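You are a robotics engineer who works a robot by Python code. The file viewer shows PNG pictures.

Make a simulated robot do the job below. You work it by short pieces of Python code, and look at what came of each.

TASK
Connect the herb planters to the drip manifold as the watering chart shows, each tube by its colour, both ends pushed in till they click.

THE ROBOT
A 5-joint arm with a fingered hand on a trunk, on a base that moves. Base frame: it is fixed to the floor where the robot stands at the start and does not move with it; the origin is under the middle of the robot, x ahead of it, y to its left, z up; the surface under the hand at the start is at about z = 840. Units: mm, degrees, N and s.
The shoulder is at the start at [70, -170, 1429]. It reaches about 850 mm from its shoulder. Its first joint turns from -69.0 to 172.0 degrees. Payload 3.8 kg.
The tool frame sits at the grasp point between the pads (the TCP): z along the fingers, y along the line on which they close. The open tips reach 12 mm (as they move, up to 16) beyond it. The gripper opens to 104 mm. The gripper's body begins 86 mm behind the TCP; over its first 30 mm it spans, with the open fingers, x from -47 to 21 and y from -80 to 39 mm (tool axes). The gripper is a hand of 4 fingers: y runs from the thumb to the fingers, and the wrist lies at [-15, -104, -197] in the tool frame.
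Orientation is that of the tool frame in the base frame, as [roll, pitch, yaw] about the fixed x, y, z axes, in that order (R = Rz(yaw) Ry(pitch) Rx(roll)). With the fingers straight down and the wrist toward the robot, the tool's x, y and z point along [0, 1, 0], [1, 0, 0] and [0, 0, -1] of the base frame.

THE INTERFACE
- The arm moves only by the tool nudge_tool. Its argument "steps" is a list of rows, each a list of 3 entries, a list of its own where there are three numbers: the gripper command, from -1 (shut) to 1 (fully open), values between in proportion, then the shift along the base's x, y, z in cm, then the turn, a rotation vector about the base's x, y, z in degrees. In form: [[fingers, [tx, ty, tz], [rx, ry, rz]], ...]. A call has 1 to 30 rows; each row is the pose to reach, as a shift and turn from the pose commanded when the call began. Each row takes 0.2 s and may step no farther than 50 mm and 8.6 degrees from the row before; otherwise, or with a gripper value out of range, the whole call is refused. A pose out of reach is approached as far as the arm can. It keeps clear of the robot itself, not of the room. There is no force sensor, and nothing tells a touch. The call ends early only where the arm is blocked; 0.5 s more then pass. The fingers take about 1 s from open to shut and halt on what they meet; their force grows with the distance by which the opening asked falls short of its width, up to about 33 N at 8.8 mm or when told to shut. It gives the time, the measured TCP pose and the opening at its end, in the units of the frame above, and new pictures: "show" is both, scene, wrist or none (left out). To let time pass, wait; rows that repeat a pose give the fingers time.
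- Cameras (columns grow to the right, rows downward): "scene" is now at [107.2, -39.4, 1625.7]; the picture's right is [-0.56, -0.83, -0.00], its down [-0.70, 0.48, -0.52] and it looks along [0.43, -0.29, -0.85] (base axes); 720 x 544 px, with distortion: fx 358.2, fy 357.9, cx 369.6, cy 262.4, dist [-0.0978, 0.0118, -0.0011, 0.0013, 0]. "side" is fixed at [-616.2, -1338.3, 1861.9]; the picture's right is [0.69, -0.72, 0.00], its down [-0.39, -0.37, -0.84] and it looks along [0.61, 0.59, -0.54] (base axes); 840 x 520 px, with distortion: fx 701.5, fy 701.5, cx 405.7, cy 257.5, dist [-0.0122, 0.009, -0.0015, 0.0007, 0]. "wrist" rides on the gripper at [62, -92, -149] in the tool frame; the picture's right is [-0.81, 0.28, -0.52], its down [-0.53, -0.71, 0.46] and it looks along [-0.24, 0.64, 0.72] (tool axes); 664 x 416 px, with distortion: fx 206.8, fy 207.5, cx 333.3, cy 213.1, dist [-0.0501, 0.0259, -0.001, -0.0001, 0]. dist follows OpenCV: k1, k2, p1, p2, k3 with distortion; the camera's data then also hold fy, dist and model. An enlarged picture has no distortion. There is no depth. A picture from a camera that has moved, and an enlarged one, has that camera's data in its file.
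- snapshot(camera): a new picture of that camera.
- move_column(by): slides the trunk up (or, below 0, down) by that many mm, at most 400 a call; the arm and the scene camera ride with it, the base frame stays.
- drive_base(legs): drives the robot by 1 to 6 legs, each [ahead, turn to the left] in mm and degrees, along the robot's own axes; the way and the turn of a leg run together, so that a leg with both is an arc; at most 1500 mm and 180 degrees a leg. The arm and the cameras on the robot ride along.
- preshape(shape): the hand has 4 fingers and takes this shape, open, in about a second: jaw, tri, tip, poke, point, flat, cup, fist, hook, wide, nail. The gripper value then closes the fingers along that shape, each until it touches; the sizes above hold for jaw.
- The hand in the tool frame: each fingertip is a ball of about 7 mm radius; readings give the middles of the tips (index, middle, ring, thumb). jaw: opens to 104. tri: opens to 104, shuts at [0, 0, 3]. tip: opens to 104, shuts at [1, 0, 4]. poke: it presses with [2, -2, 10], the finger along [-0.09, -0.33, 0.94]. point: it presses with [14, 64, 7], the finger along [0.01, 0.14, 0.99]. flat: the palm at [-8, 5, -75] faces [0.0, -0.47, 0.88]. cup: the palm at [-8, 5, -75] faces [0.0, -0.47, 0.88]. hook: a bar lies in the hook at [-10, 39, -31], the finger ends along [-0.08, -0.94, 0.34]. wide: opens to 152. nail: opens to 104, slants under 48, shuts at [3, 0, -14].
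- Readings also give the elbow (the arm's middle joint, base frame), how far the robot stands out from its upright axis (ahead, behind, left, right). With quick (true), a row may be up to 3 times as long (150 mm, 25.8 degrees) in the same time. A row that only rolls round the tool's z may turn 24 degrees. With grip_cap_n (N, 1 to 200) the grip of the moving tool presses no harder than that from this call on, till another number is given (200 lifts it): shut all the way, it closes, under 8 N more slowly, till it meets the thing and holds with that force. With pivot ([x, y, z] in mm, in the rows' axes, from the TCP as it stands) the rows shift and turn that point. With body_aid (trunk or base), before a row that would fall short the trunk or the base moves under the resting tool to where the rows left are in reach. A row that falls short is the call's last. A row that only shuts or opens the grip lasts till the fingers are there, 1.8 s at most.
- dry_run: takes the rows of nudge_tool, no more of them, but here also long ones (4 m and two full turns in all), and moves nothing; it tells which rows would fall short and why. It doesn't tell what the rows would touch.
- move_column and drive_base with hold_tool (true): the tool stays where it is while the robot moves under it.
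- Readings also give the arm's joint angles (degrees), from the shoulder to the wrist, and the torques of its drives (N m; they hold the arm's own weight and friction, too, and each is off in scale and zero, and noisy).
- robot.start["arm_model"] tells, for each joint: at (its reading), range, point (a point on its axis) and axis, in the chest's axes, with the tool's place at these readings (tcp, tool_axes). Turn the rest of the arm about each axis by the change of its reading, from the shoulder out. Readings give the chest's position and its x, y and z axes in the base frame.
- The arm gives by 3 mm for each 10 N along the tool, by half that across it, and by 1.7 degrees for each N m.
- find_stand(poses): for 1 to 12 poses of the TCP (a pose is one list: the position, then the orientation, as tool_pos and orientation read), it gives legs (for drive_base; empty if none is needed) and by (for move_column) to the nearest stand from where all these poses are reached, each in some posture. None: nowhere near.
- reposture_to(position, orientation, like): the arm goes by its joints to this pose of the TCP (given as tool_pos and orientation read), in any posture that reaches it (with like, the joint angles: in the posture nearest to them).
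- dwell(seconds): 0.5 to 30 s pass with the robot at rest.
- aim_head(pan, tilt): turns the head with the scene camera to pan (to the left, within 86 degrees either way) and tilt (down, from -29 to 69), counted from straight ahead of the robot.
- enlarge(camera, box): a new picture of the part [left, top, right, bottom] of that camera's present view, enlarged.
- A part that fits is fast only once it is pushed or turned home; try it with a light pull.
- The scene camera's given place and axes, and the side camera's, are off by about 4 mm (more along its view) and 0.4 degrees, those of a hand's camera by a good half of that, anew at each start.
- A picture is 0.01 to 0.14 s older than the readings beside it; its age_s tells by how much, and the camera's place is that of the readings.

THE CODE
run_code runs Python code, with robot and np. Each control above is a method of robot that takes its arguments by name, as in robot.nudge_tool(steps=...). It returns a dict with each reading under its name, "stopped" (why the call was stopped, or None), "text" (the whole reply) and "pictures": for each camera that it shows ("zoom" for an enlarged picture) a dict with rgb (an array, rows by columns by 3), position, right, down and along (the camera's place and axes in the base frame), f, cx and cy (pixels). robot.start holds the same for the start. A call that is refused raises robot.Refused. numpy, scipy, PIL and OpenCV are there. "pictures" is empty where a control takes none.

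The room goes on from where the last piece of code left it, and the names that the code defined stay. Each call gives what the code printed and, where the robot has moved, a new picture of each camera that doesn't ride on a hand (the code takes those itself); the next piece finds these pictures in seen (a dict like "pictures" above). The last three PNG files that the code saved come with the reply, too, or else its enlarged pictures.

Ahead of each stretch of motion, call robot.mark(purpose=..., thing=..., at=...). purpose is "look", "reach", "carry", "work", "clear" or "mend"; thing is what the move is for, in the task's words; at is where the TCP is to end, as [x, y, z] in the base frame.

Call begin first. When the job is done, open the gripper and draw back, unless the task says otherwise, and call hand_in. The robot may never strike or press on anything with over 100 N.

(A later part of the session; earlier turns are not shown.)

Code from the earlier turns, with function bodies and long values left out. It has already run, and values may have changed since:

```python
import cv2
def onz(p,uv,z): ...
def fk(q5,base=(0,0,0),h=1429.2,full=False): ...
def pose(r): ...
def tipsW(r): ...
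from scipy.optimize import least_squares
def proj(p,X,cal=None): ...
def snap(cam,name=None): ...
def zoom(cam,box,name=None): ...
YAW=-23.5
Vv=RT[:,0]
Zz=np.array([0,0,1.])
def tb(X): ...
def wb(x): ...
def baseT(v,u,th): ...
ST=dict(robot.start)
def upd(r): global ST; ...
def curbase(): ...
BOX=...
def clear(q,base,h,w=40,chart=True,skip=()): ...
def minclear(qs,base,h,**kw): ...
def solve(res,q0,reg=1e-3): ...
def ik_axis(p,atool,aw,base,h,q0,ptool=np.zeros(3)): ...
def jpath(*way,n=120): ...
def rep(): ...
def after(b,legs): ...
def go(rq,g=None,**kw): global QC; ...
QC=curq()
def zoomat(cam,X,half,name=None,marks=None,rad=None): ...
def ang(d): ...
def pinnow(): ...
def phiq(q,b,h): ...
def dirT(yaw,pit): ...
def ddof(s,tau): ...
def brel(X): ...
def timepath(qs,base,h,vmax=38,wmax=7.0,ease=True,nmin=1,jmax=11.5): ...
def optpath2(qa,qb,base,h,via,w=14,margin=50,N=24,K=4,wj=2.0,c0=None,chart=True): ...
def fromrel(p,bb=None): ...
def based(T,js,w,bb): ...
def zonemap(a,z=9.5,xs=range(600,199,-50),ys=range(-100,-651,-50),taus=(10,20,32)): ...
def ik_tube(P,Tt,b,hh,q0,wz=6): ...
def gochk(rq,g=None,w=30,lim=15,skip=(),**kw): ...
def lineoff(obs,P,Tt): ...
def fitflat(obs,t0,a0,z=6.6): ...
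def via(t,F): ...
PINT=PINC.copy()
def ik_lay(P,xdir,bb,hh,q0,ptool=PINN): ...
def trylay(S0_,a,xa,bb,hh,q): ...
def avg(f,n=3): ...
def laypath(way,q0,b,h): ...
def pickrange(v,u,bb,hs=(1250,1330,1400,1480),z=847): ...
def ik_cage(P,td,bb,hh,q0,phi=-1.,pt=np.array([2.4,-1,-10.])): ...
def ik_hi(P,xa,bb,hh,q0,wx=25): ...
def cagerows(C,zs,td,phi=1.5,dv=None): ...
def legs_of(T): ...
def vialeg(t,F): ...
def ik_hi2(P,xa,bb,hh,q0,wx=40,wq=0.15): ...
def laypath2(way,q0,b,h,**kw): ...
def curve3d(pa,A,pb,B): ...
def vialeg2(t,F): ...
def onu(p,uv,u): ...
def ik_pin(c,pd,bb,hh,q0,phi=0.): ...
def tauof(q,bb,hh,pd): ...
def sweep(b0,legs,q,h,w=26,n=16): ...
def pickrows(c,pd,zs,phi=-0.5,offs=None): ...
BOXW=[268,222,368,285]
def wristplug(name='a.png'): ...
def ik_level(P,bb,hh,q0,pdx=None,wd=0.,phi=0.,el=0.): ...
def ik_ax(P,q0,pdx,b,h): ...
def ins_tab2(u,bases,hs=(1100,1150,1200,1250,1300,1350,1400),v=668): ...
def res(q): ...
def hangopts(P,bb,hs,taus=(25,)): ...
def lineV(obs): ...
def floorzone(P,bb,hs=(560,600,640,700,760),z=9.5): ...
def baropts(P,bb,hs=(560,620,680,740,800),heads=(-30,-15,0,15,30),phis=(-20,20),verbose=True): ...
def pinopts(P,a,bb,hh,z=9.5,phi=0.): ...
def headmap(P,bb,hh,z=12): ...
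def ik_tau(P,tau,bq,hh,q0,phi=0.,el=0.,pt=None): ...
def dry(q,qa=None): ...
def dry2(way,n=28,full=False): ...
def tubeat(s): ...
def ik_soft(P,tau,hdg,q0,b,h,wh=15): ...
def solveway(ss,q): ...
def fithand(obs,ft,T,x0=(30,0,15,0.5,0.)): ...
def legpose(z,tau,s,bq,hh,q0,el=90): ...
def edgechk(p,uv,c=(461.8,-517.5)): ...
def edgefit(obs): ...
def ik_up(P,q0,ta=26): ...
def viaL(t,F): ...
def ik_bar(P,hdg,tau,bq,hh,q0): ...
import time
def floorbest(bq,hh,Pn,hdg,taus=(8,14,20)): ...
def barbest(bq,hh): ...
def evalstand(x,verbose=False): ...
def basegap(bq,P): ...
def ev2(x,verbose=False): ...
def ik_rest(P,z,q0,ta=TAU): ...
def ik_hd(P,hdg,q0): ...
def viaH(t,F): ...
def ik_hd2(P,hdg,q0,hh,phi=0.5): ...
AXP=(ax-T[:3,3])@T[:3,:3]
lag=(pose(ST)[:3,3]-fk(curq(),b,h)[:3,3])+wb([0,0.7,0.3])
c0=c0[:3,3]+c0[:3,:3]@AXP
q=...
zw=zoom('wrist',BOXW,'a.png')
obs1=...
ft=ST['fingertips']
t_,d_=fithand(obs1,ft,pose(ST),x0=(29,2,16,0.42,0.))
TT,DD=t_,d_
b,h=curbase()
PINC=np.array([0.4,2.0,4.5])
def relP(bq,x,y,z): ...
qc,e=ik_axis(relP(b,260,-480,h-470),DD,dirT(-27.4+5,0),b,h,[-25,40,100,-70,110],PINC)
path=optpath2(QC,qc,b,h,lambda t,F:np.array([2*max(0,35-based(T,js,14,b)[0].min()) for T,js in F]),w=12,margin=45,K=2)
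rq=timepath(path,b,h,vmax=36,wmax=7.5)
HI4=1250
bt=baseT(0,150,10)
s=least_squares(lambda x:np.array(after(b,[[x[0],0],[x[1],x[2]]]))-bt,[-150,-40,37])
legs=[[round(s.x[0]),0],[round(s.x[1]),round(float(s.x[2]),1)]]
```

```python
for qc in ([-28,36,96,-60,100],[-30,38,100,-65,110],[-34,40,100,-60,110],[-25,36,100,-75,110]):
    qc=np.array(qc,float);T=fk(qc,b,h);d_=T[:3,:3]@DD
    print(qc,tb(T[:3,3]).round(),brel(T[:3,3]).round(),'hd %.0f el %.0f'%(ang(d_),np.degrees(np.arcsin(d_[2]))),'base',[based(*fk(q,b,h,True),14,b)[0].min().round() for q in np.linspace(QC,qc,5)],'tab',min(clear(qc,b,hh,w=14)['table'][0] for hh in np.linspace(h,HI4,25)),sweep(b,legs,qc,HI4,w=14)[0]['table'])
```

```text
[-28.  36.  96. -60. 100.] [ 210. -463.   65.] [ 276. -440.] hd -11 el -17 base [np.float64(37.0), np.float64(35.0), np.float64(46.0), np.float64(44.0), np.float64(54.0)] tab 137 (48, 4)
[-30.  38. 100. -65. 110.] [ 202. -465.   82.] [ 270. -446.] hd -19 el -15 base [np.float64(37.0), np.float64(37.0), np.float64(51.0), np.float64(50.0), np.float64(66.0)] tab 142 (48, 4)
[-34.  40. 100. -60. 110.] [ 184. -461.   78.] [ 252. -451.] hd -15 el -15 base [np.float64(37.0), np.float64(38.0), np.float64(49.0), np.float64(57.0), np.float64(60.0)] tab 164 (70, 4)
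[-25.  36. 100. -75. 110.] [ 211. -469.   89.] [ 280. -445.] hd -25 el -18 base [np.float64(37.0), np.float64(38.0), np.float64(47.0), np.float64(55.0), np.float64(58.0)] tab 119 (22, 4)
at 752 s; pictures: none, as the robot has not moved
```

```python
qc=np.array([-34,40,100,-60,110.])
gochk(timepath(jpath(QC,qc),b,h,vmax=34,wmax=7.5),w=14)
upd(robot.move_column(by=330));rep()
za=zoom('wrist',BOXW,'a.png')
m=cv2.cvtColor(za['rgb'],cv2.COLOR_RGB2HSV)[130:190,300:360];held=((m[...,0]>100)&(m[...,0]<125)&(m[...,1]>90)).mean();print('held',held)
if held>0.5:
    upd(robot.move_column(by=HI4-curbase()[1]));rep()
zw=zoom('wrist',BOXW,'b.png');iw=snap('wrist','c.png')
```

```text
t 754.2 tcp(tab) [ 183.5 -462.3   80.3] w 2.0 q [-34.   40.2 100.4 -60.6 109.3] base(tab) [167.   55.5] th -27.39 h 658.5 | fk err [0.6 0.8 0.1] [0. 0. 0.]
  q-QC [ 0.   0.2  0.4 -0.6 -0.7] lag(tab) [ 0.  -0.3  1.9]
t 758.4 tcp(tab) [ 184.1 -462.2  409.3] w 2.8 q [-33.9  40.1 100.2 -60.5 109.1] base(tab) [166.6  53.8] th -27.39 h 988.0 | fk err [-1.2 -0.4 -0.3] [ 0.1  0.1 -0. ]
held 0.9919444444444444
t 762.1 tcp(tab) [ 184.6 -463.2  671.7] w 2.0 q [-33.7  39.9  99.9 -60.4 108.9] base(tab) [166.7  54.9] th -27.39 h 1251.4 | fk err [-0.6  1.6 -0.6] [ 0.1  0.1 -0.1]
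at 763 s; pictures: scene, side, a.png, b.png, c.png
```

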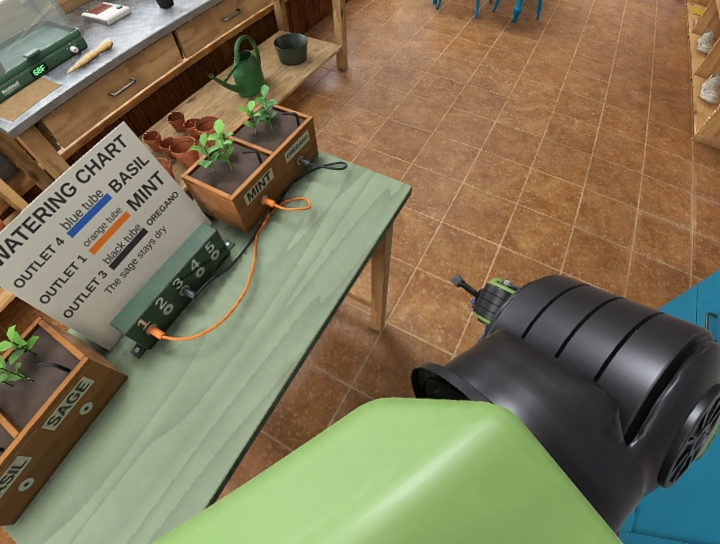

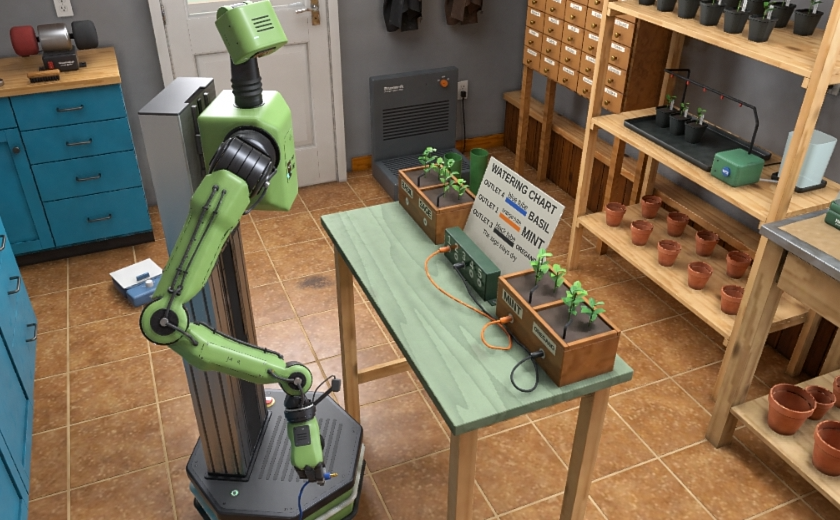

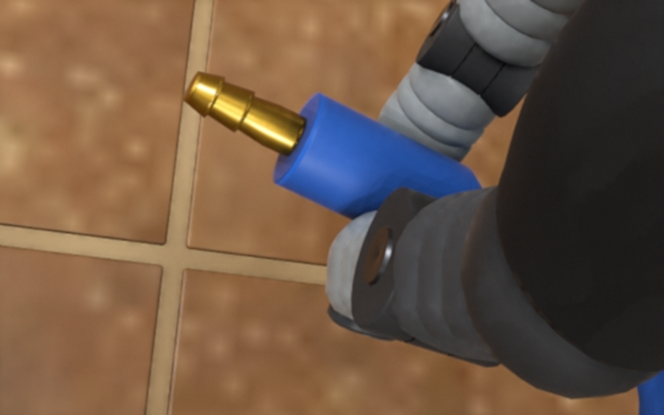

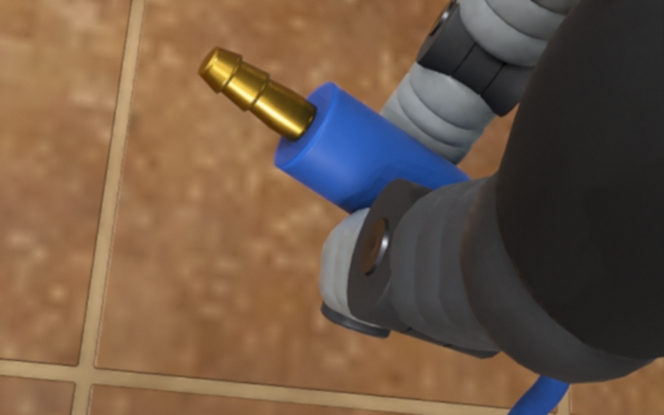

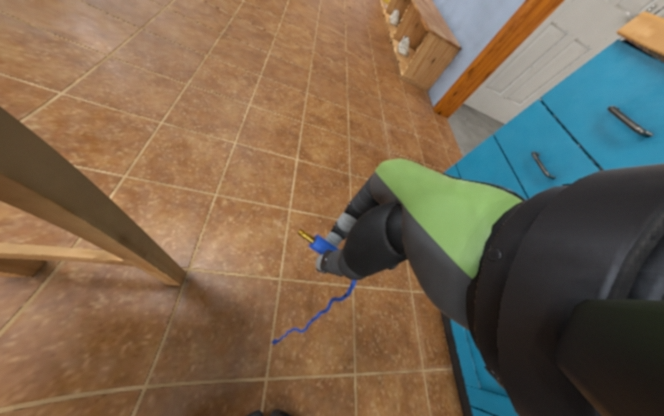

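```python
zw0=zw;T_0=pose(ST);ft0=ST['fingertips']
go(np.array([QC]),g=-1,grip_cap_n=17)
zw=zoom('wrist',BOXW,'a.png');zd=zoomat('side',pinnow(),16,'b.png');print(ST['fingertips'],ST['time_s'])
obs1=[(zw0,'tip',(211,58)),(zw0,'front',(303,125)),(zw0,'side',(334,83)),(zw0,'side',(460,171)),(zw0,'side',(277,167)),(zw0,'side',(345,212))]
fithand(obs1,ft0,T_0,x0=(33,2,0,-0.1,0.))
```

```text
t 766.6 tcp(tab) [ 184.5 -462.9  672.2] w 2.9 q [-33.8  39.9 100.1 -60.5 109. ] base(tab) [166.8  55.1] th -27.39 h 1251.3 | fk err [-0.   2.1 -0.8] [ 0.  0. -0.]
  q-QC [ 0.2 -0.1  0.1 -0.5 -1. ] lag(tab) [0.1 0.4 0.2]
[[0.6, 13.6, 5.1], [-7.7, -3.3, -57.8], [-25.4, -3.9, -65.6], [0.2, -8.6, 2.9]] 766.6
tau -8.6 yaw -1.8 behind tip 33.1 shallow by 2.67 rms 0.15
at 767 s; pictures: scene, side, a.png, b.png
```

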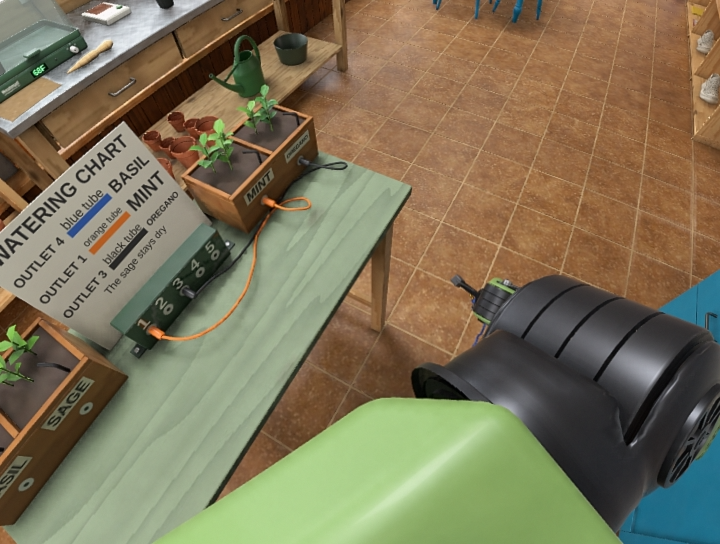

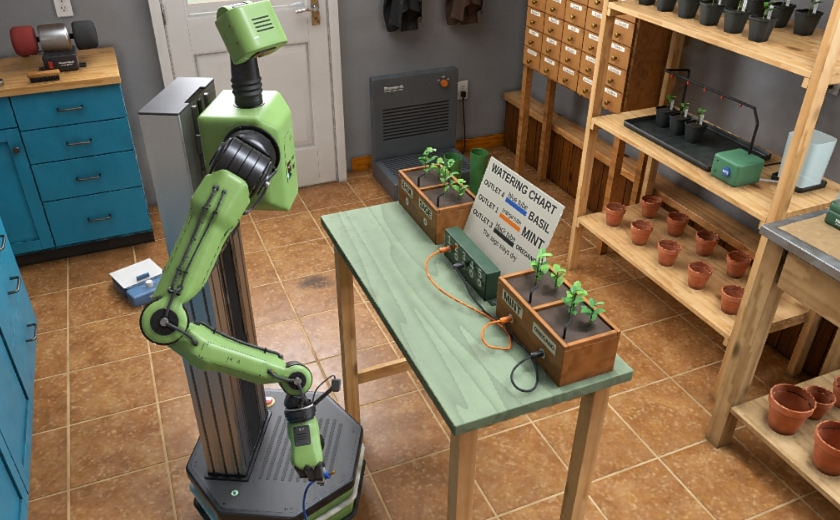

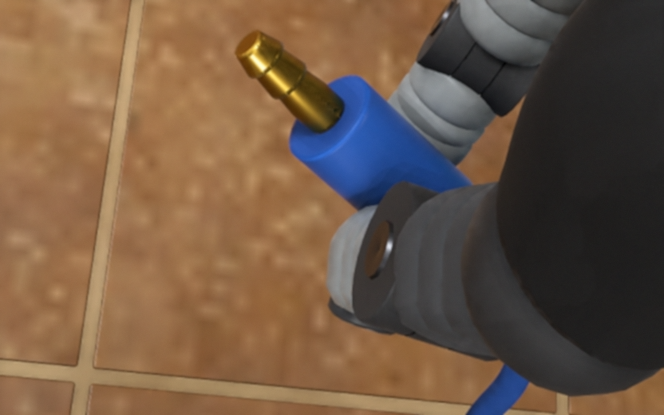

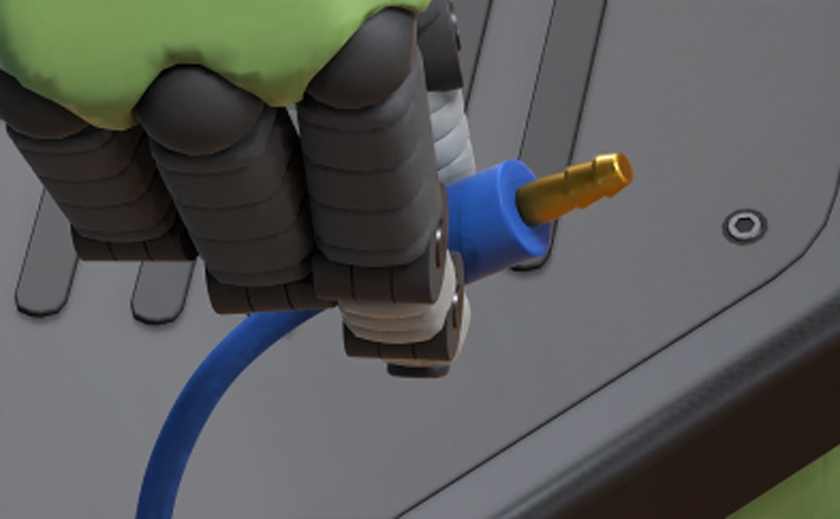

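```python
def tau_auto(name=None):
    z=zoom('wrist',[268,205,368,268],name) if name else zoom('wrist',[268,205,368,268])
    hsv=cv2.cvtColor(z['rgb'],cv2.COLOR_RGB2HSV)
    m=((hsv[...,0]>=15)&(hsv[...,0]<=30)&(hsv[...,1]>195)).astype(np.uint8);m=cv2.morphologyEx(m,cv2.MORPH_OPEN,np.ones((3,3)));m=cv2.morphologyEx(m,cv2.MORPH_CLOSE,np.ones((13,13)))
    n,l,st,ce=cv2.connectedComponentsWithStats(m)
    if n<2:return None
    i=1+np.argmax(st[1:,4]);T=pose(ST);pn=(np.array(ST['fingertips'][0])+ST['fingertips'][3])/2
    ta=np.arange(-80,60.);X=[T[:3,3]+T[:3,:3]@(pn+[0,-0.5,1]+24.5*ddof(1,t)) for t in ta];d=np.linalg.norm(proj(z,np.array(X))-ce[i],axis=1)
    return ta[d.argmin()],round(d.min(),1),int(st[i,4])
print(tau_auto('a.png'),robot.snapshot(camera='wrist')['text'][:80])
```

```text
(np.float64(-22.0), np.float64(5.3), 3279) taken
at 771 s; pictures: a.png
```

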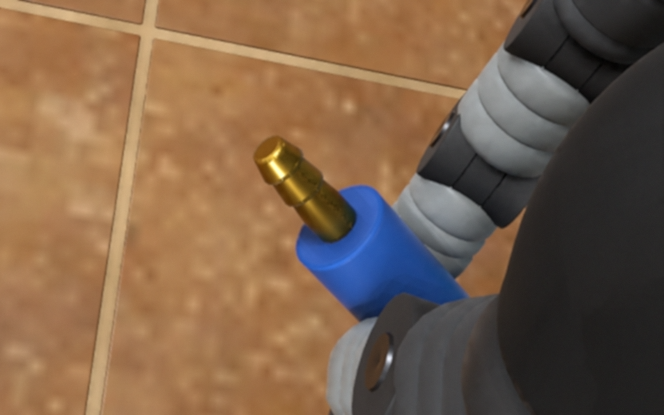

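```python
b,h=curbase()
bt=baseT(0,150,10);s=least_squares(lambda x:np.array(after(b,[[x[0],0],[x[1],x[2]]]))-bt,[-200,20,37]);legs=[[round(s.x[0]),0],[round(s.x[1]),round(float(s.x[2]),1)]];print(legs)
upd(robot.drive_base(legs=legs));rep();b,h=curbase()
print(tau_auto('a.png'))
for u_ in (-200,-250,-300):
  for P_ in (10,18):
    for z in (765,812):
        q,e=ik_axis(wb([418,u_,z]),ddof(1,P_),Vv,b,h,QC,PINC);print(u_,P_,z,q.round(),round(e,1),round(phiq(q,b,h)),clear(q,b,h,w=10)['table'])
ze=zoomat('scene',wb([435,-250,825]),40,'b.png',np.array([wb([435,u_,z]) for u_ in (-200,-250,-300) for z in (840,810)]))
zf=zoomat('wrist',wb([435,-300,815]),60,'c.png',np.array([wb([435,u_,z]) for u_ in (-200,-250,-300,-350,-400) for z in (840,810)]))
```

```text
[[-214, 0], [24, 37.4]]
t 777.5 tcp(tab) [ 326.3 -250.4  672.6] w 3.9 q [-33.7  39.8 100.1 -60.6 108.8] base(tab) [ -0.4 149.7] th 9.90 h 1251.8 | fk err [-0.3  0.6 -0.8] [ 0. -0.  0.]
(np.float64(-29.0), np.float64(23.8), 2682)
-200 10 765 [-13.  34. 111. -97. 112.] 0.0 -5 (9, 6)
-200 10 812 [ -12.   37.  118. -107.  111.] 0.0 -2 (8, 7)
-200 18 765 [-19.  37. 114. -89. 121.] 0.0 -7 (15, 6)
-200 18 812 [-18.  40. 121. -99. 121.] 0.0 -3 (8, 7)
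-250 10 765 [-15.  40. 107. -94. 113.] 0.0 0 (9, 6)
-250 10 812 [ -15.   43.  114. -102.  113.] 0.0 4 (8, 7)
-250 18 765 [-21.  42. 110. -85. 123.] 0.0 -2 (15, 6)
-250 18 812 [-21.  46. 117. -94. 124.] 0.0 2 (8, 7)
-300 10 765 [-17.  44. 102. -89. 115.] 0.0 5 (9, 6)
-300 10 812 [-17.  48. 110. -97. 116.] 0.0 9 (8, 7)
-300 18 765 [-23.  47. 105. -81. 125.] 0.0 3 (15, 6)
-300 18 812 [-24.  52. 112. -90. 127.] 0.0 8 (8, 7)
at 779 s; pictures: scene, side, a.png, b.png, c.png
```

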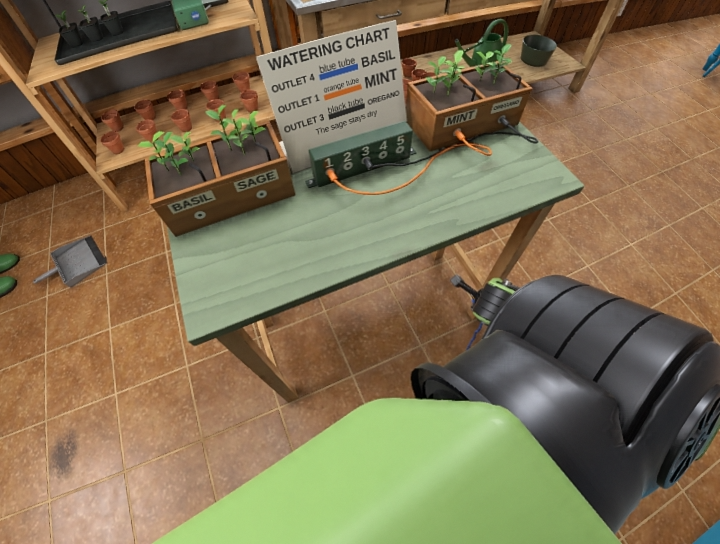

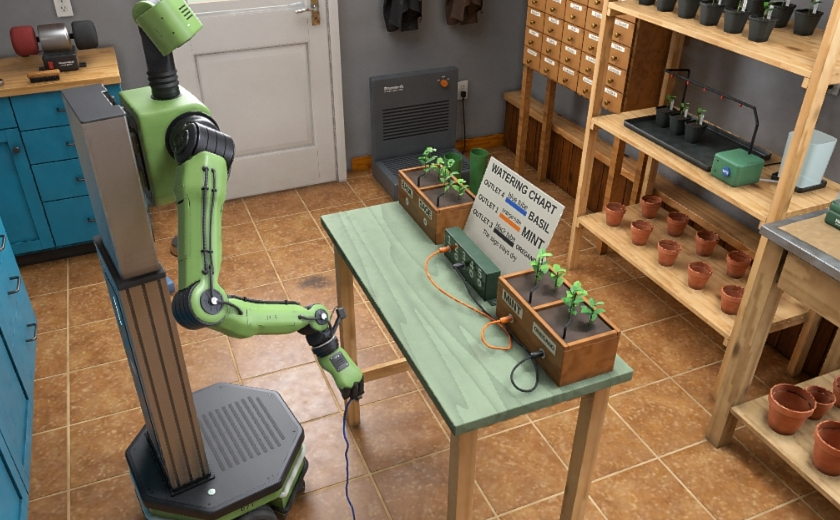

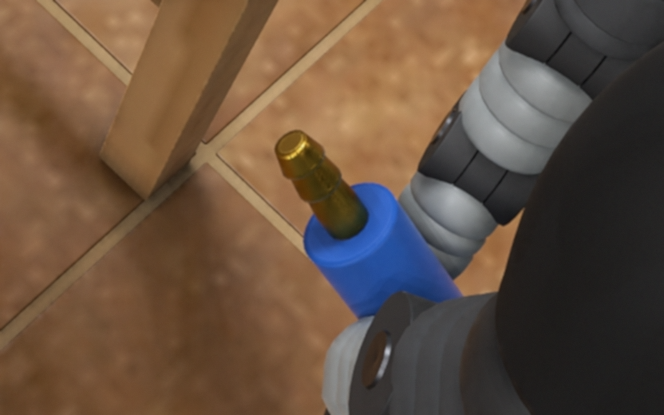

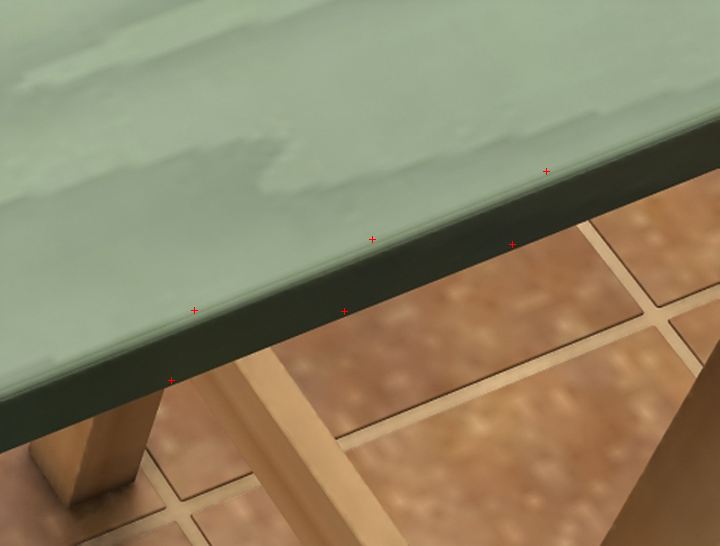

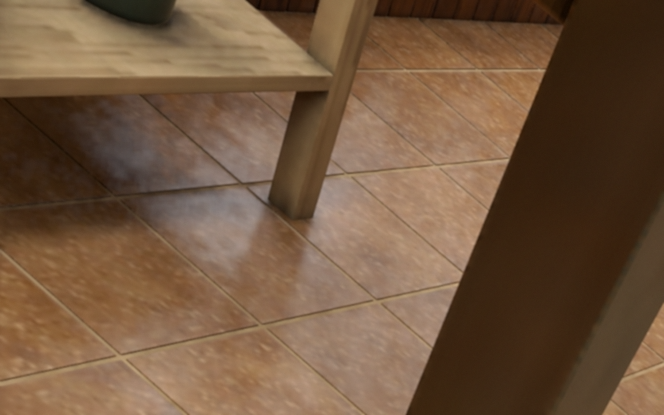

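```python
b,h=curbase();q=QC;rr=[]
for v_,z,P_ in [(402,757,8),(413,762,8),(416.5,770,8),(416.5,781,10),(416.5,791,13),(416.5,798,17),(416.5,803,20),(416.5,806,22),(416.5,806.5,22)]:
    q,e=ik_axis(wb([v_,-245,z]),ddof(1,P_),Vv,b,h,q if rr else [-15,40,107,-94,113],PINC);rr.append(q)
rq=np.vstack([timepath(jpath(QC,rr[0]),b,h,vmax=36,wmax=7.5,ease=False),rr[1:]])
print([clear(q,b,h,w=10)['table'] for q in rq])
robot.mark(purpose='mend',thing='blue plug: turn it straight in the pinch under the table edge',at=fk(rq[-1],b,h)[:3,3].round().tolist())
go(rq,g=-1,grip_cap_n=17)
print(tau_auto('a.png'),tb(tipsW(ST))[[0,3]].round(1),ST['fingertips']);zd=zoomat('side',pinnow(),16,'b.png');zs=zoomat('scene',pinnow(),20,'c.png')
```

```text
[(41, 4), (24, 4), (28, 4), (23, 6), (12, 6), (8, 6), (10, 6), (13, 6), (12, 7), (10, 7), (10, 7), (10, 7)]
t 782.4 tcp(tab) [ 414.4 -242.9  809.5] w 2.2 q [-23.5  46.8 117.9 -90.5 127.6] base(tab) [ -0.2 149.3] th 9.86 h 1251.8 | fk err [ 0.4 -0.3  1. ] [-0.   0.1 -0. ]
  q-QC [ 0.9 -0.5 -0.2 -1.  -1.9] lag(tab) [0.5 0.7 0. ]
(np.float64(50.0), np.float64(26.1), 322) [[ 416.3 -255.1  806.1]
 [ 414.1 -238.4  805.8]] [[0.4, 12.2, 3.9], [-7.7, -2.0, -57.6], [-25.0, -3.9, -66.2], [-1.6, -4.5, 3.3]]
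at 784 s; pictures: scene, side, a.png, b.png, c.png
```

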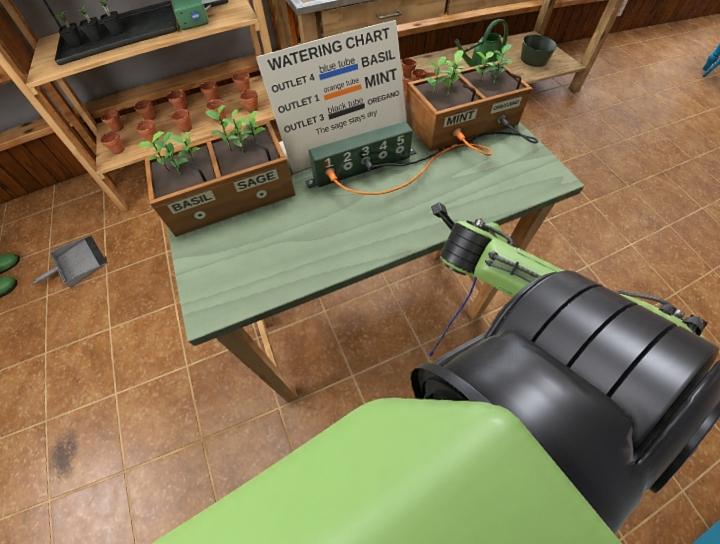

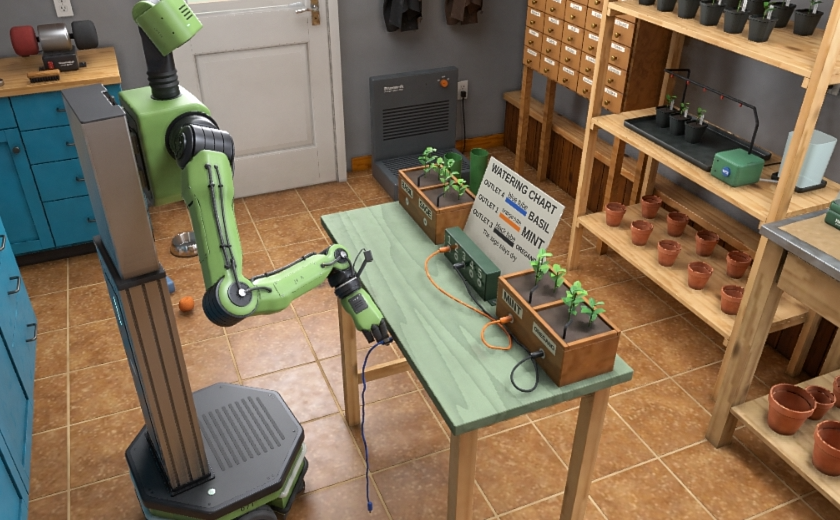

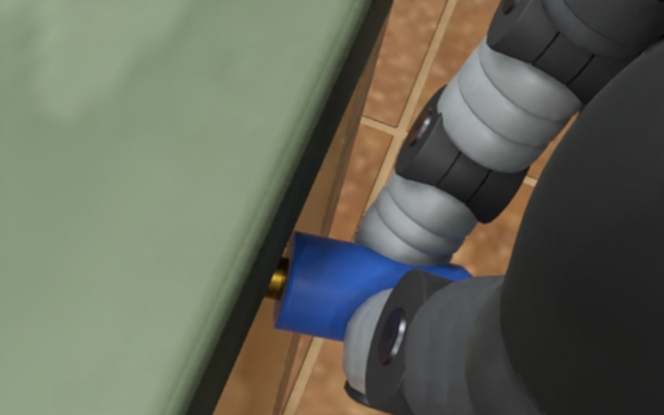

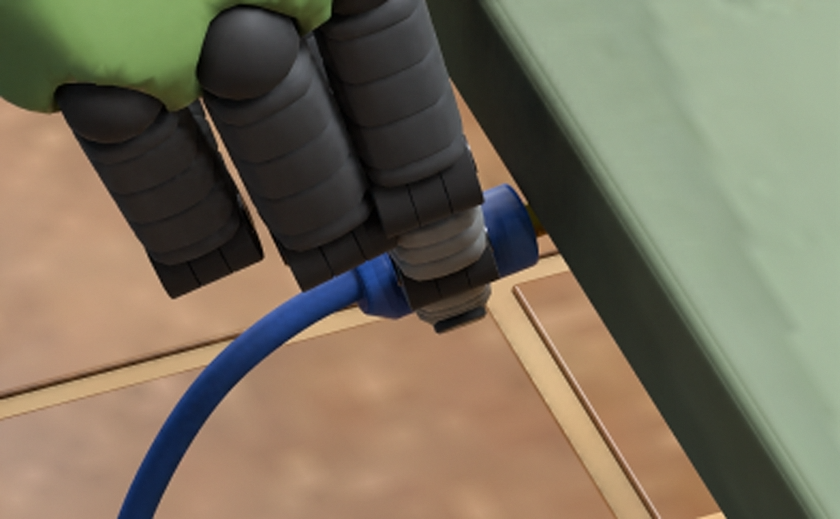

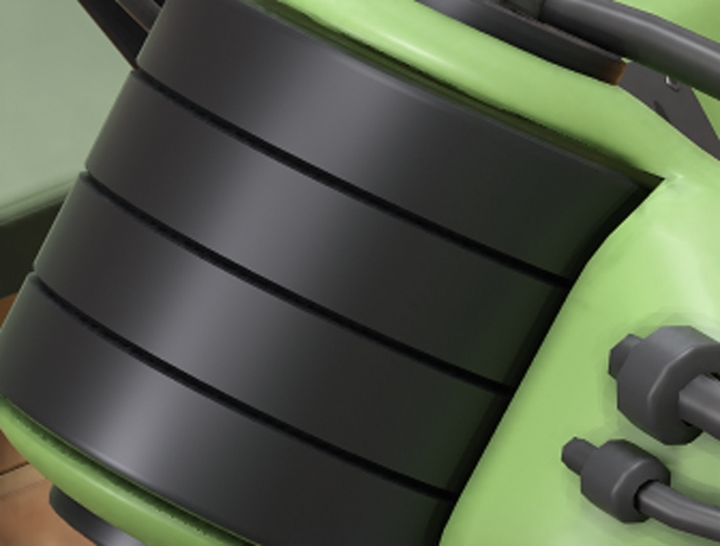

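```python
za=zoom('wrist',BOXW,'a.png')
m=cv2.cvtColor(za['rgb'],cv2.COLOR_RGB2HSV)[140:200,295:345];held=((m[...,0]>100)&(m[...,0]<125)&(m[...,1]>90)).mean();print('held',held)
if held>0.4:
    b,h=curbase();q=QC;rr=[]
    for v_,z in [(408,803),(394,806),(390,830),(398,857),(430,866),(465,862),(478,853),(480,848.5)]:
        q,e=ik_axis(wb([v_,-238,z]),ddof(1,22),Vv,b,h,q,PINC);rr.append(q)
    robot.mark(purpose='mend',thing='blue plug: rest it on the table top to keep it in the pinch',at=fk(rr[-1],b,h)[:3,3].round().tolist())
    go(np.array(rr),g=-1,grip_cap_n=3.5);print(tb(tipsW(ST))[[0,3]].round(1),ST['fingertips'])
    zw=zoom('wrist',BOXW,'b.png');zd=zoomat('side',pinnow(),16,'c.png')
else:
    iw=snap('wrist','b.png');isd=snap('side','c.png')
```

```text
held 0.0
at 787 s; pictures: a.png, b.png, c.png
```

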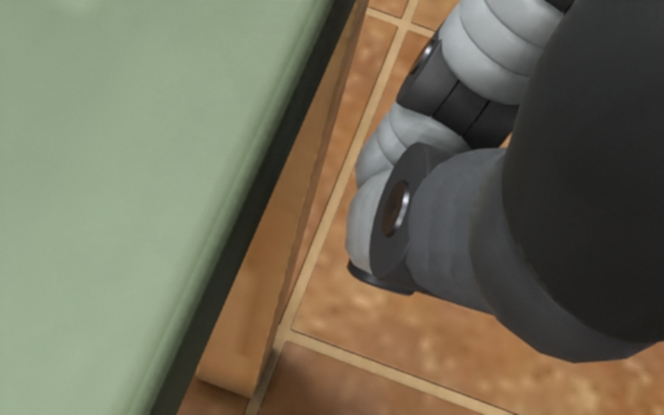

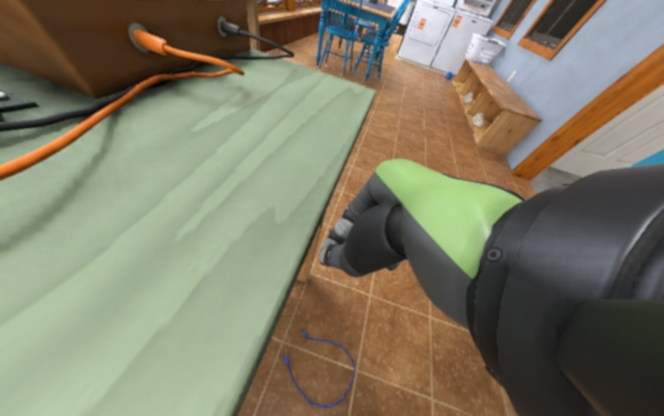

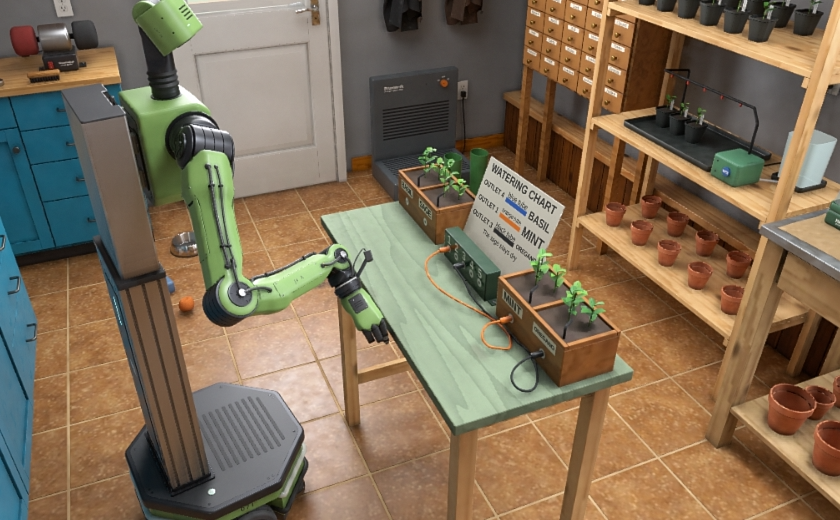

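```python
z1=zoom('wrist',[262,322,378,412],'a.png');isc=snap('scene');print(proj(isc,onz(iw,(320,370),3)));zs=zoomat('scene',onz(iw,(320,370),3),60,'b.png')
```

```text
[431.  386.5]
at 787 s; pictures: a.png, b.png
```

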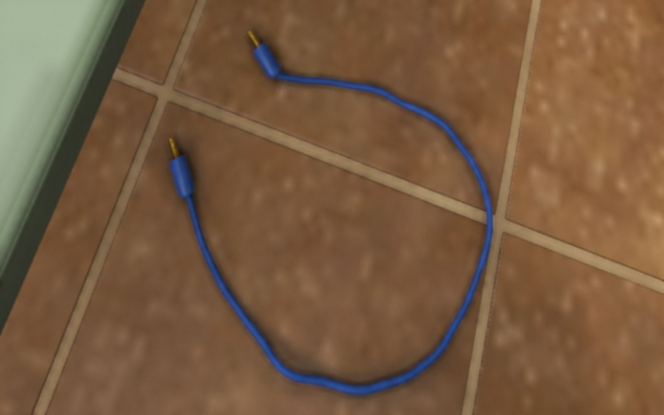

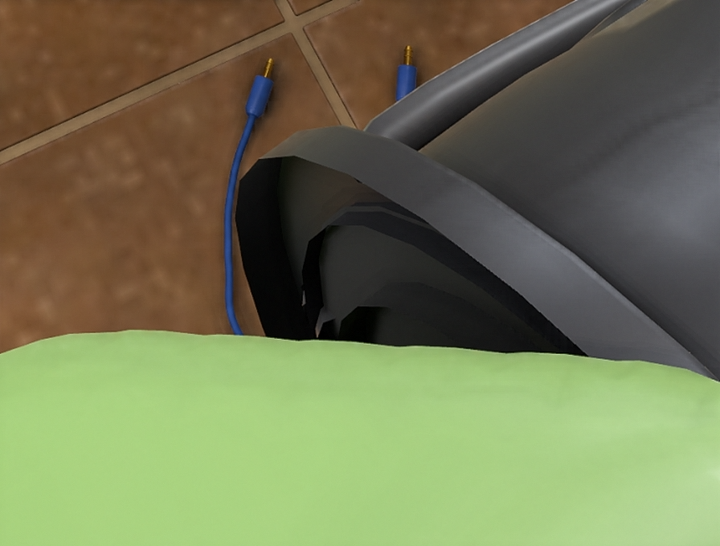

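```python
pts_=[(189,198),(200,238),(220,282),(252,328),(280,368),(296,378),(325,382),(358,390),(400,380),(436,354),(464,310),(484,262),(490,220),(480,178),(460,144),(440,122),(410,106),(382,92),(335,83),(280,77)]
BLU=np.array([tb(onz(z1,uv,2.5))[:2] for uv in pts_]);sB=np.r_[0,np.cumsum(np.linalg.norm(np.diff(BLU,axis=0),axis=1))]
for p_,s_,d_ in zip(BLU,sB,np.diff(BLU,axis=0)):print('s%.0f'%s_,p_.round(),'dir %.0f'%np.degrees(np.arctan2(d_[1],d_[0])))
print(sB[-1],BLU[-1])
for nm,pic,t_,r_ in (('A',z1,(172,139),(187,196)),('B',z1,(251,32),(274,74)),('A',zs,(271,59),(252,116)),('B',zs,(409,46),(405,100))):
    t=onz(pic,t_,6.6);r=onz(pic,r_,6.6);print(nm,tb(t).round(),tb(r).round(),round(ang(t-r)),round(np.linalg.norm(t-r)))
b,h=curbase();print([round(basegap(b,p)) for p in BLU])
```

```text
s0 [ 410. -197.] dir 132
s29 [ 391. -176.] dir 142
s63 [ 365. -155.] dir 152
s102 [ 330. -137.] dir 152
s136 [ 300. -121.] dir 172
s150 [ 286. -119.] dir -170
s172 [ 264. -123.] dir -174
s199 [ 237. -126.] dir -155
s233 [ 207. -140.] dir -137
s265 [ 183. -163.] dir -116
s301 [ 167. -195.] dir -105
s337 [ 157. -230.] dir -88
s367 [ 158. -259.] dir -60
s397 [ 174. -285.] dir -39
s427 [ 197. -304.] dir -26
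s451 [ 219. -314.] dir -6
s481 [ 249. -317.] dir -5
s509 [ 277. -320.] dir 9
s553 [ 320. -313.] dir 13
603.6097707044544 [ 369.5 -301.8]
A [ 441. -230.    7.] [ 413. -198.    7.] -49 43
B [ 408. -326.    7.] [ 376. -302.    7.] -37 40
A [ 441. -234.    7.] [ 410. -202.    7.] -46 45
B [ 408. -330.    7.] [ 375. -307.    7.] -35 40
[263, 235, 201, 162, 129, 116, 100, 80, 64, 57, 68, 100, 129, 158, 180, 194, 202, 224, 256, 290]
at 787 s; pictures: none, as the robot has not moved
```

```python
PINC=PINT;DD=ddof(1,30);TT=PINT+33*DD
def okpins(P,a,bb,hh,z=9.5,lo=12,hi=40):
    bq=baseT(*bb);o=[]
    for seed in ([-30,45,85,-60,150],[-10,35,80,-70,110],[-25,40,75,-10,100]):
        q,e=ik_pin(wb([P[0],P[1],z]),dirT(a,0),bq,hh,seed)
        if e<0.5 and q[2]>22 and q[0]>-60 and q[4]<167 and abs(q[3])<110:
            T,js=fk(q,bq,hh,True);ta=tauof(q,bq,hh,dirT(a,0));bd=based(T,js,22,bq)[0].min()
            if lo<ta<hi and T[2,2]<-0.5 and bd>20 and T[:3,0]@dirT(a,0)>0: o.append((q.round().astype(int).tolist(),round(ta),round(bd)))
    return o[:1]
t0=time.time()
for bb in [(0,150,10),(0,200,5),(20,220,10),(0,240,0),(40,240,5),(-30,200,0),(40,280,10),(30,200,20)]:
    for hh in (560,620,680):
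        A=okpins((419,-209),-45,bb,hh);LA=[(a,x) for a in (-40,-30,-22) for x in okpins((335,-310),a,bb,hh,12)]
        B=okpins((382,-309),-36,bb,hh);LB_=[(a,x) for a in (5,15,25) for x in okpins((350,-147),a,bb,hh,12)]
        if A and LA:print('A',bb,hh,A,LA)
        if B and LB_:print('B',bb,hh,B,LB_)
print(time.time()-t0)
```

```text
A (40, 280, 10) 620 [([0, 33, 62, -85, 143], 13, 33)] [(-40, ([-21, 41, 67, -64, 158], 27, 81)), (-30, ([-25, 43, 68, -58, 152], 24, 92)), (-22, ([-28, 44, 69, -52, 147], 22, 101))]
A (30, 200, 20) 680 [([-2, 28, 53, -80, 153], 13, 54)] [(-40, ([-21, 34, 59, -64, 163], 22, 64)), (-30, ([-24, 35, 62, -59, 155], 18, 71)), (-22, ([-26, 36, 63, -56, 148], 15, 77))]
19.29947304725647
at 787 s; pictures: none, as the robot has not moved
```

```python
b,h=curbase();t0=time.time()
for d_ in (-40,0,40):
  for al in (8,13,18):
    bq=after(b,[[d_,al]]);w_=tb([bq[0],bq[1],0]);bb=(w_[0],w_[1],bq[2]-YAW)
    for hh in (600,650,700):
        A=[(a,x) for a in (-46,-38) for x in okpins((419,-209),a,bb,hh,lo=8)]
        if not A:continue
        LA=[(a,x) for a in (-38,-28) for x in okpins((335,-310),a,bb,hh,12)]
        print(d_,al,np.round(bb),hh,A,'|',LA)
print(time.time()-t0)
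```

```text
-40 13 [-38. 138.  23.] 650 [(-46, ([7, 27, 52, -89, 152], 11, 49))] | [(-38, ([-19, 34, 70, -77, 162], 22, 46)), (-28, ([-22, 35, 72, -72, 154], 19, 52))]
-40 18 [-38. 136.  28.] 650 [(-46, ([-1, 28, 58, -88, 163], 19, 39)), (-38, ([-4, 29, 62, -86, 156], 16, 41))] | [(-28, ([-28, 36, 73, -70, 164], 22, 57))]
-40 18 [-38. 136.  28.] 700 [(-46, ([14, 26, 26, -71, 154], 11, 108)), (-38, ([10, 27, 33, -72, 147], 8, 96))] | [(-38, ([-14, 31, 51, -65, 163], 21, 56)), (-28, ([-18, 32, 54, -61, 155], 17, 61))]
0 13 [ -0. 149.  23.] 650 [(-46, ([-3, 27, 64, -90, 158], 15, 33)), (-38, ([-5, 28, 66, -89, 150], 12, 32))] | [(-38, ([-26, 34, 74, -75, 166], 23, 45)), (-28, ([-29, 36, 76, -70, 159], 19, 53))]
0 13 [ -0. 149.  23.] 700 [(-46, ([8, 25, 38, -77, 151], 9, 84))] | [(-38, ([-16, 31, 55, -66, 158], 17, 51)), (-28, ([-19, 32, 58, -63, 149], 13, 57))]
0 18 [ -0. 149.  28.] 650 [(-38, ([-12, 30, 70, -86, 161], 18, 25))] | []
0 18 [ -0. 149.  28.] 700 [(-46, ([0, 26, 45, -77, 162], 16, 63)), (-38, ([-2, 27, 49, -75, 154], 13, 59))] | [(-38, ([-21, 31, 56, -63, 167], 21, 53)), (-28, ([-24, 32, 58, -60, 158], 17, 60))]
40 8 [ 39. 159.  18.] 650 [(-46, ([-4, 26, 68, -93, 153], 10, 25))] | [(-38, ([-27, 34, 77, -76, 161], 20, 40)), (-28, ([-29, 35, 79, -71, 153], 16, 48))]
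40 13 [ 38. 161.  23.] 700 [(-46, ([-2, 25, 52, -79, 157], 12, 53)), (-38, ([-4, 26, 54, -78, 149], 8, 52))] | [(-38, ([-22, 31, 60, -64, 162], 18, 50)), (-28, ([-25, 32, 61, -61, 153], 14, 57))]
40 18 [ 38. 162.  28.] 700 [(-46, ([-8, 26, 54, -77, 166], 18, 43)), (-38, ([-11, 27, 57, -76, 159], 15, 40))] | [(-28, ([-30, 32, 61, -57, 161], 17, 61))]
5.0587522983551025
at 787 s; pictures: none, as the robot has not moved
```

```python
bq=after(b,[[0,13]]);HF=660
ins_tab2(-163,[(0,149.5,23)],hs=(1150,1250,1350))
for hh in (1200,1300):
    q=np.array([25,45,75,-88,108.]);print('h',hh)
    for v_,u_,z,el in [(625,-163,882,0),(590,-170,905,14),(530,-185,940,38),(460,-200,975,65),(390,-220,990,90),(350,-240,960,90)]:
        q,e=ik_axis(wb([v_,u_,z]),ddof(1,28),dirT(0,el) if dirT(0,30)[2]>0 else dirT(0,-el),bq,hh,q,PINC);print('  ',v_,z,el,q.round(),round(e,1),clear(q,bq,hh,w=12)['table'])
qn=np.array([-20,33,72,-74,152.]);path=optpath2(QC,qn,b,h,None,w=14,margin=45,K=2);rq=timepath(path,b,h,vmax=42,wmax=8.4)
print(len(rq),[clear(q,b,h,w=26)['table'][0] for q in rq],sweep(b,[[0,13]],qn,h,w=26)[0]['table'],min(clear(qn,bq,hh,w=26)['table'][0] for hh in np.linspace(h,h-400,20)))
```

```text
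(0, 149.5, 23)
   h1150 phi 2 q [  17   48  101 -105  113] cond 0.29  tab (30, 10) pl (5, 7)
   h1250 phi -2 q [ 10  43  92 -91 120] cond 0.29  tab (31, 10) pl (5, 7)
   h1350 phi -8 q [  9  38  77 -74 123] cond 0.26  tab (29, 7) pl (5, 7)
h 1200
   625 882 0 [   6.   48.  107. -106.  119.] 0.0 (34, 10)
   590 905 14 [ -11.   59.  120. -102.  143.] 0.0 (57, 10)
   530 940 38 [ -25.   73.  133. -111.  171.] 47.5 (103, 10)
   460 975 65 [ -22.   73.  136. -114.  171.] 152.9 (127, 11)
   390 990 90 [ -23.   73.  137. -114.  171.] 259.8 (124, 11)
   350 960 90 [ -31.   71.  133. -114.  171.] 282.2 (64, 10)
h 1300
   625 882 0 [  2.  42.  95. -89. 125.] 0.0 (36, 10)
   590 905 14 [-17.  53. 109. -81. 149.] 0.0 (59, 7)
   530 940 38 [-29.  65. 122. -88. 171.] 66.8 (102, 11)
   460 975 65 [ -26.   65.  132. -114.  171.] 162.2 (158, 10)
   390 990 90 [ -29.   65.  131. -114.  171.] 255.1 (140, 10)
   350 960 90 [ -35.   62.  126. -114.  171.] 270.1 (95, 10)
9 [28, 59, 72, 60, 48, 46, 54, 69, 77] (13, 4) 13
at 787 s; pictures: none, as the robot has not moved
```

```python
qn=np.array([-30,35,74,-72,152.]);path=optpath2(QC,qn,b,h,None,w=14,margin=45,K=2);rq=timepath(path,b,h,vmax=42,wmax=8.4)
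print(len(rq),[clear(q,b,h,w=26)['table'][0] for q in rq],sweep(b,[[0,13]],qn,h,w=26)[0]['table'],min(clear(qn,bq,hh,w=26)['table'][0] for hh in np.linspace(h,h-400,20)))
def ik_vz(v_,z,D,aw,bq,hh,q0,u0=-120,wu=0.05):
    def res(q):
        T=fk(q,bq,hh);p=tb(T[:3,3]+T[:3,:3]@PINC);return np.r_[p[0]-v_,p[2]-z,wu*(p[1]-u0),200*(T[:3,:3]@D-aw),3*max(0,q[4]-160),3*max(0,8-q[1]),3*max(0,q[2]-135),3*max(0,-55-q[0])]
    return solve(res,np.array(q0,float))
up=lambda el:Vv*np.cos(np.radians(el))+Zz*np.sin(np.radians(el))
for hh in (1250,1350):
    q=np.array([10,43,92,-91,120.]);print('h',hh)
    for v_,z,el in [(590,905,14),(540,935,35),(490,965,60),(440,985,80),(390,980,90),(370,900,90)]:
        q,e=ik_vz(v_,z,ddof(1,28),up(el),bq,hh,q);T=fk(q,bq,hh);print('  ',v_,z,el,q.round(),round(e,1),tb(T[:3,3]).round(),brel(T[:3,3]).round(),clear(q,bq,hh,w=12)['table'])
```

```text
10 [28, 61, 74, 70, 71, 79, 94, 116, 135, 144] (57, 4) 57
h 1250
   590 905 14 [ -9.  49. 119. -94. 143.] 0.0 [ 587. -121.  907.] [ 532. -367.] (58, 7)
   540 935 35 [-22.  36. 132. -55. 160.] 9.8 [538.  71. 934.] [ 517. -169.] (45, 11)
   490 965 60 [-29.  36. 114.  11. 160.] 11.7 [490. 110. 962.] [ 476. -123.] (40, 3)
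   440 985 80 [-28.  47.  91.  61. 160.] 7.8 [441.  30. 982.] [ 415. -193.] (19, 0)
   390 980 90 [-26.  55.  60. 103. 160.] 0.0 [ 392. -122.  978.] [ 340. -335.] (7, 0)
   370 900 90 [-25.  43.  49. 102. 150.] 0.0 [ 372. -123.  898.] [ 320. -332.] (4, 3)
h 1350
   590 905 14 [-14.  43. 105. -72. 147.] 0.0 [ 587. -122.  907.] [ 532. -368.] (56, 7)
   540 935 35 [-26.  34. 111. -27. 160.] 8.2 [538.  41. 934.] [ 512. -199.] (42, 11)
   490 965 60 [-28.  36.  86.  38. 160.] 7.1 [490.  18. 962.] [ 460. -213.] (41, 3)
   440 985 80 [-19.  43.  46.  90. 158.] 0.0 [ 441. -123.  982.] [ 388. -344.] (48, 1)
   390 980 90 [-20.  40.  42. 101. 148.] 0.0 [ 391. -123.  978.] [ 339. -335.] (55, 3)
   370 900 90 [ -3.  27.   4. 114. 137.] 1.0 [ 370. -103.  898.] [ 322. -312.] (26, 11)
at 787 s; pictures: none, as the robot has not moved
```

```python
import time
print(BOX); print(PINC,PINT,AXP,BOXW,lag,TT,DD)
rep()
```

```text
{'table': ([435, -590, 810], [863, 346, 840]), 'plR': ([682, -575, 840], [822, -294, 955]), 'plL': ([682, 53, 840], [822, 331, 955]), 'man': ([682, -240, 840], [724, -2, 925]), 'plantsR': ([705, -560, 955], [815, -310, 1040]), 'plantsL': ([705, 70, 955], [815, 315, 1040]), 'legR': ([461, -561, 0], [505, -517, 810]), 'legL': ([464, 274, 0], [509, 320, 810]), 'barR': ([503, -549, 180], [800, -529, 233]), 'barL': ([505, 285, 180], [800, 307, 233]), 'legR2': ([796, -565, 0], [840, -520, 810])}
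[ 0.7 -1.   3.7] [ 0.7 -1.   3.7] [-0.4  0.1  6.6] [268, 222, 368, 285] [ 0.9 -2.1 -0.6] [29.3 -1.  20.2] [0.9 0.  0.5]
t 782.4 tcp(tab) [ 414.4 -242.9  809.5] w 2.2 q [-23.5  46.8 117.9 -90.5 127.6] base(tab) [ -0.2 149.3] th 9.86 h 1251.8 | fk err [ 0.4 -0.3  1. ] [-0.   0.1 -0. ]
at 787 s; pictures: none, as the robot has not moved
```

```python
from PIL import Image
for c in ['scene','side','wrist']:
    p=robot.snapshot(camera=c)['pictures'][c]; Image.fromarray(p['rgb']).save(c+'_now.png')
```

```text
at 787 s; pictures: scene_now.png, side_now.png, wrist_now.png
```

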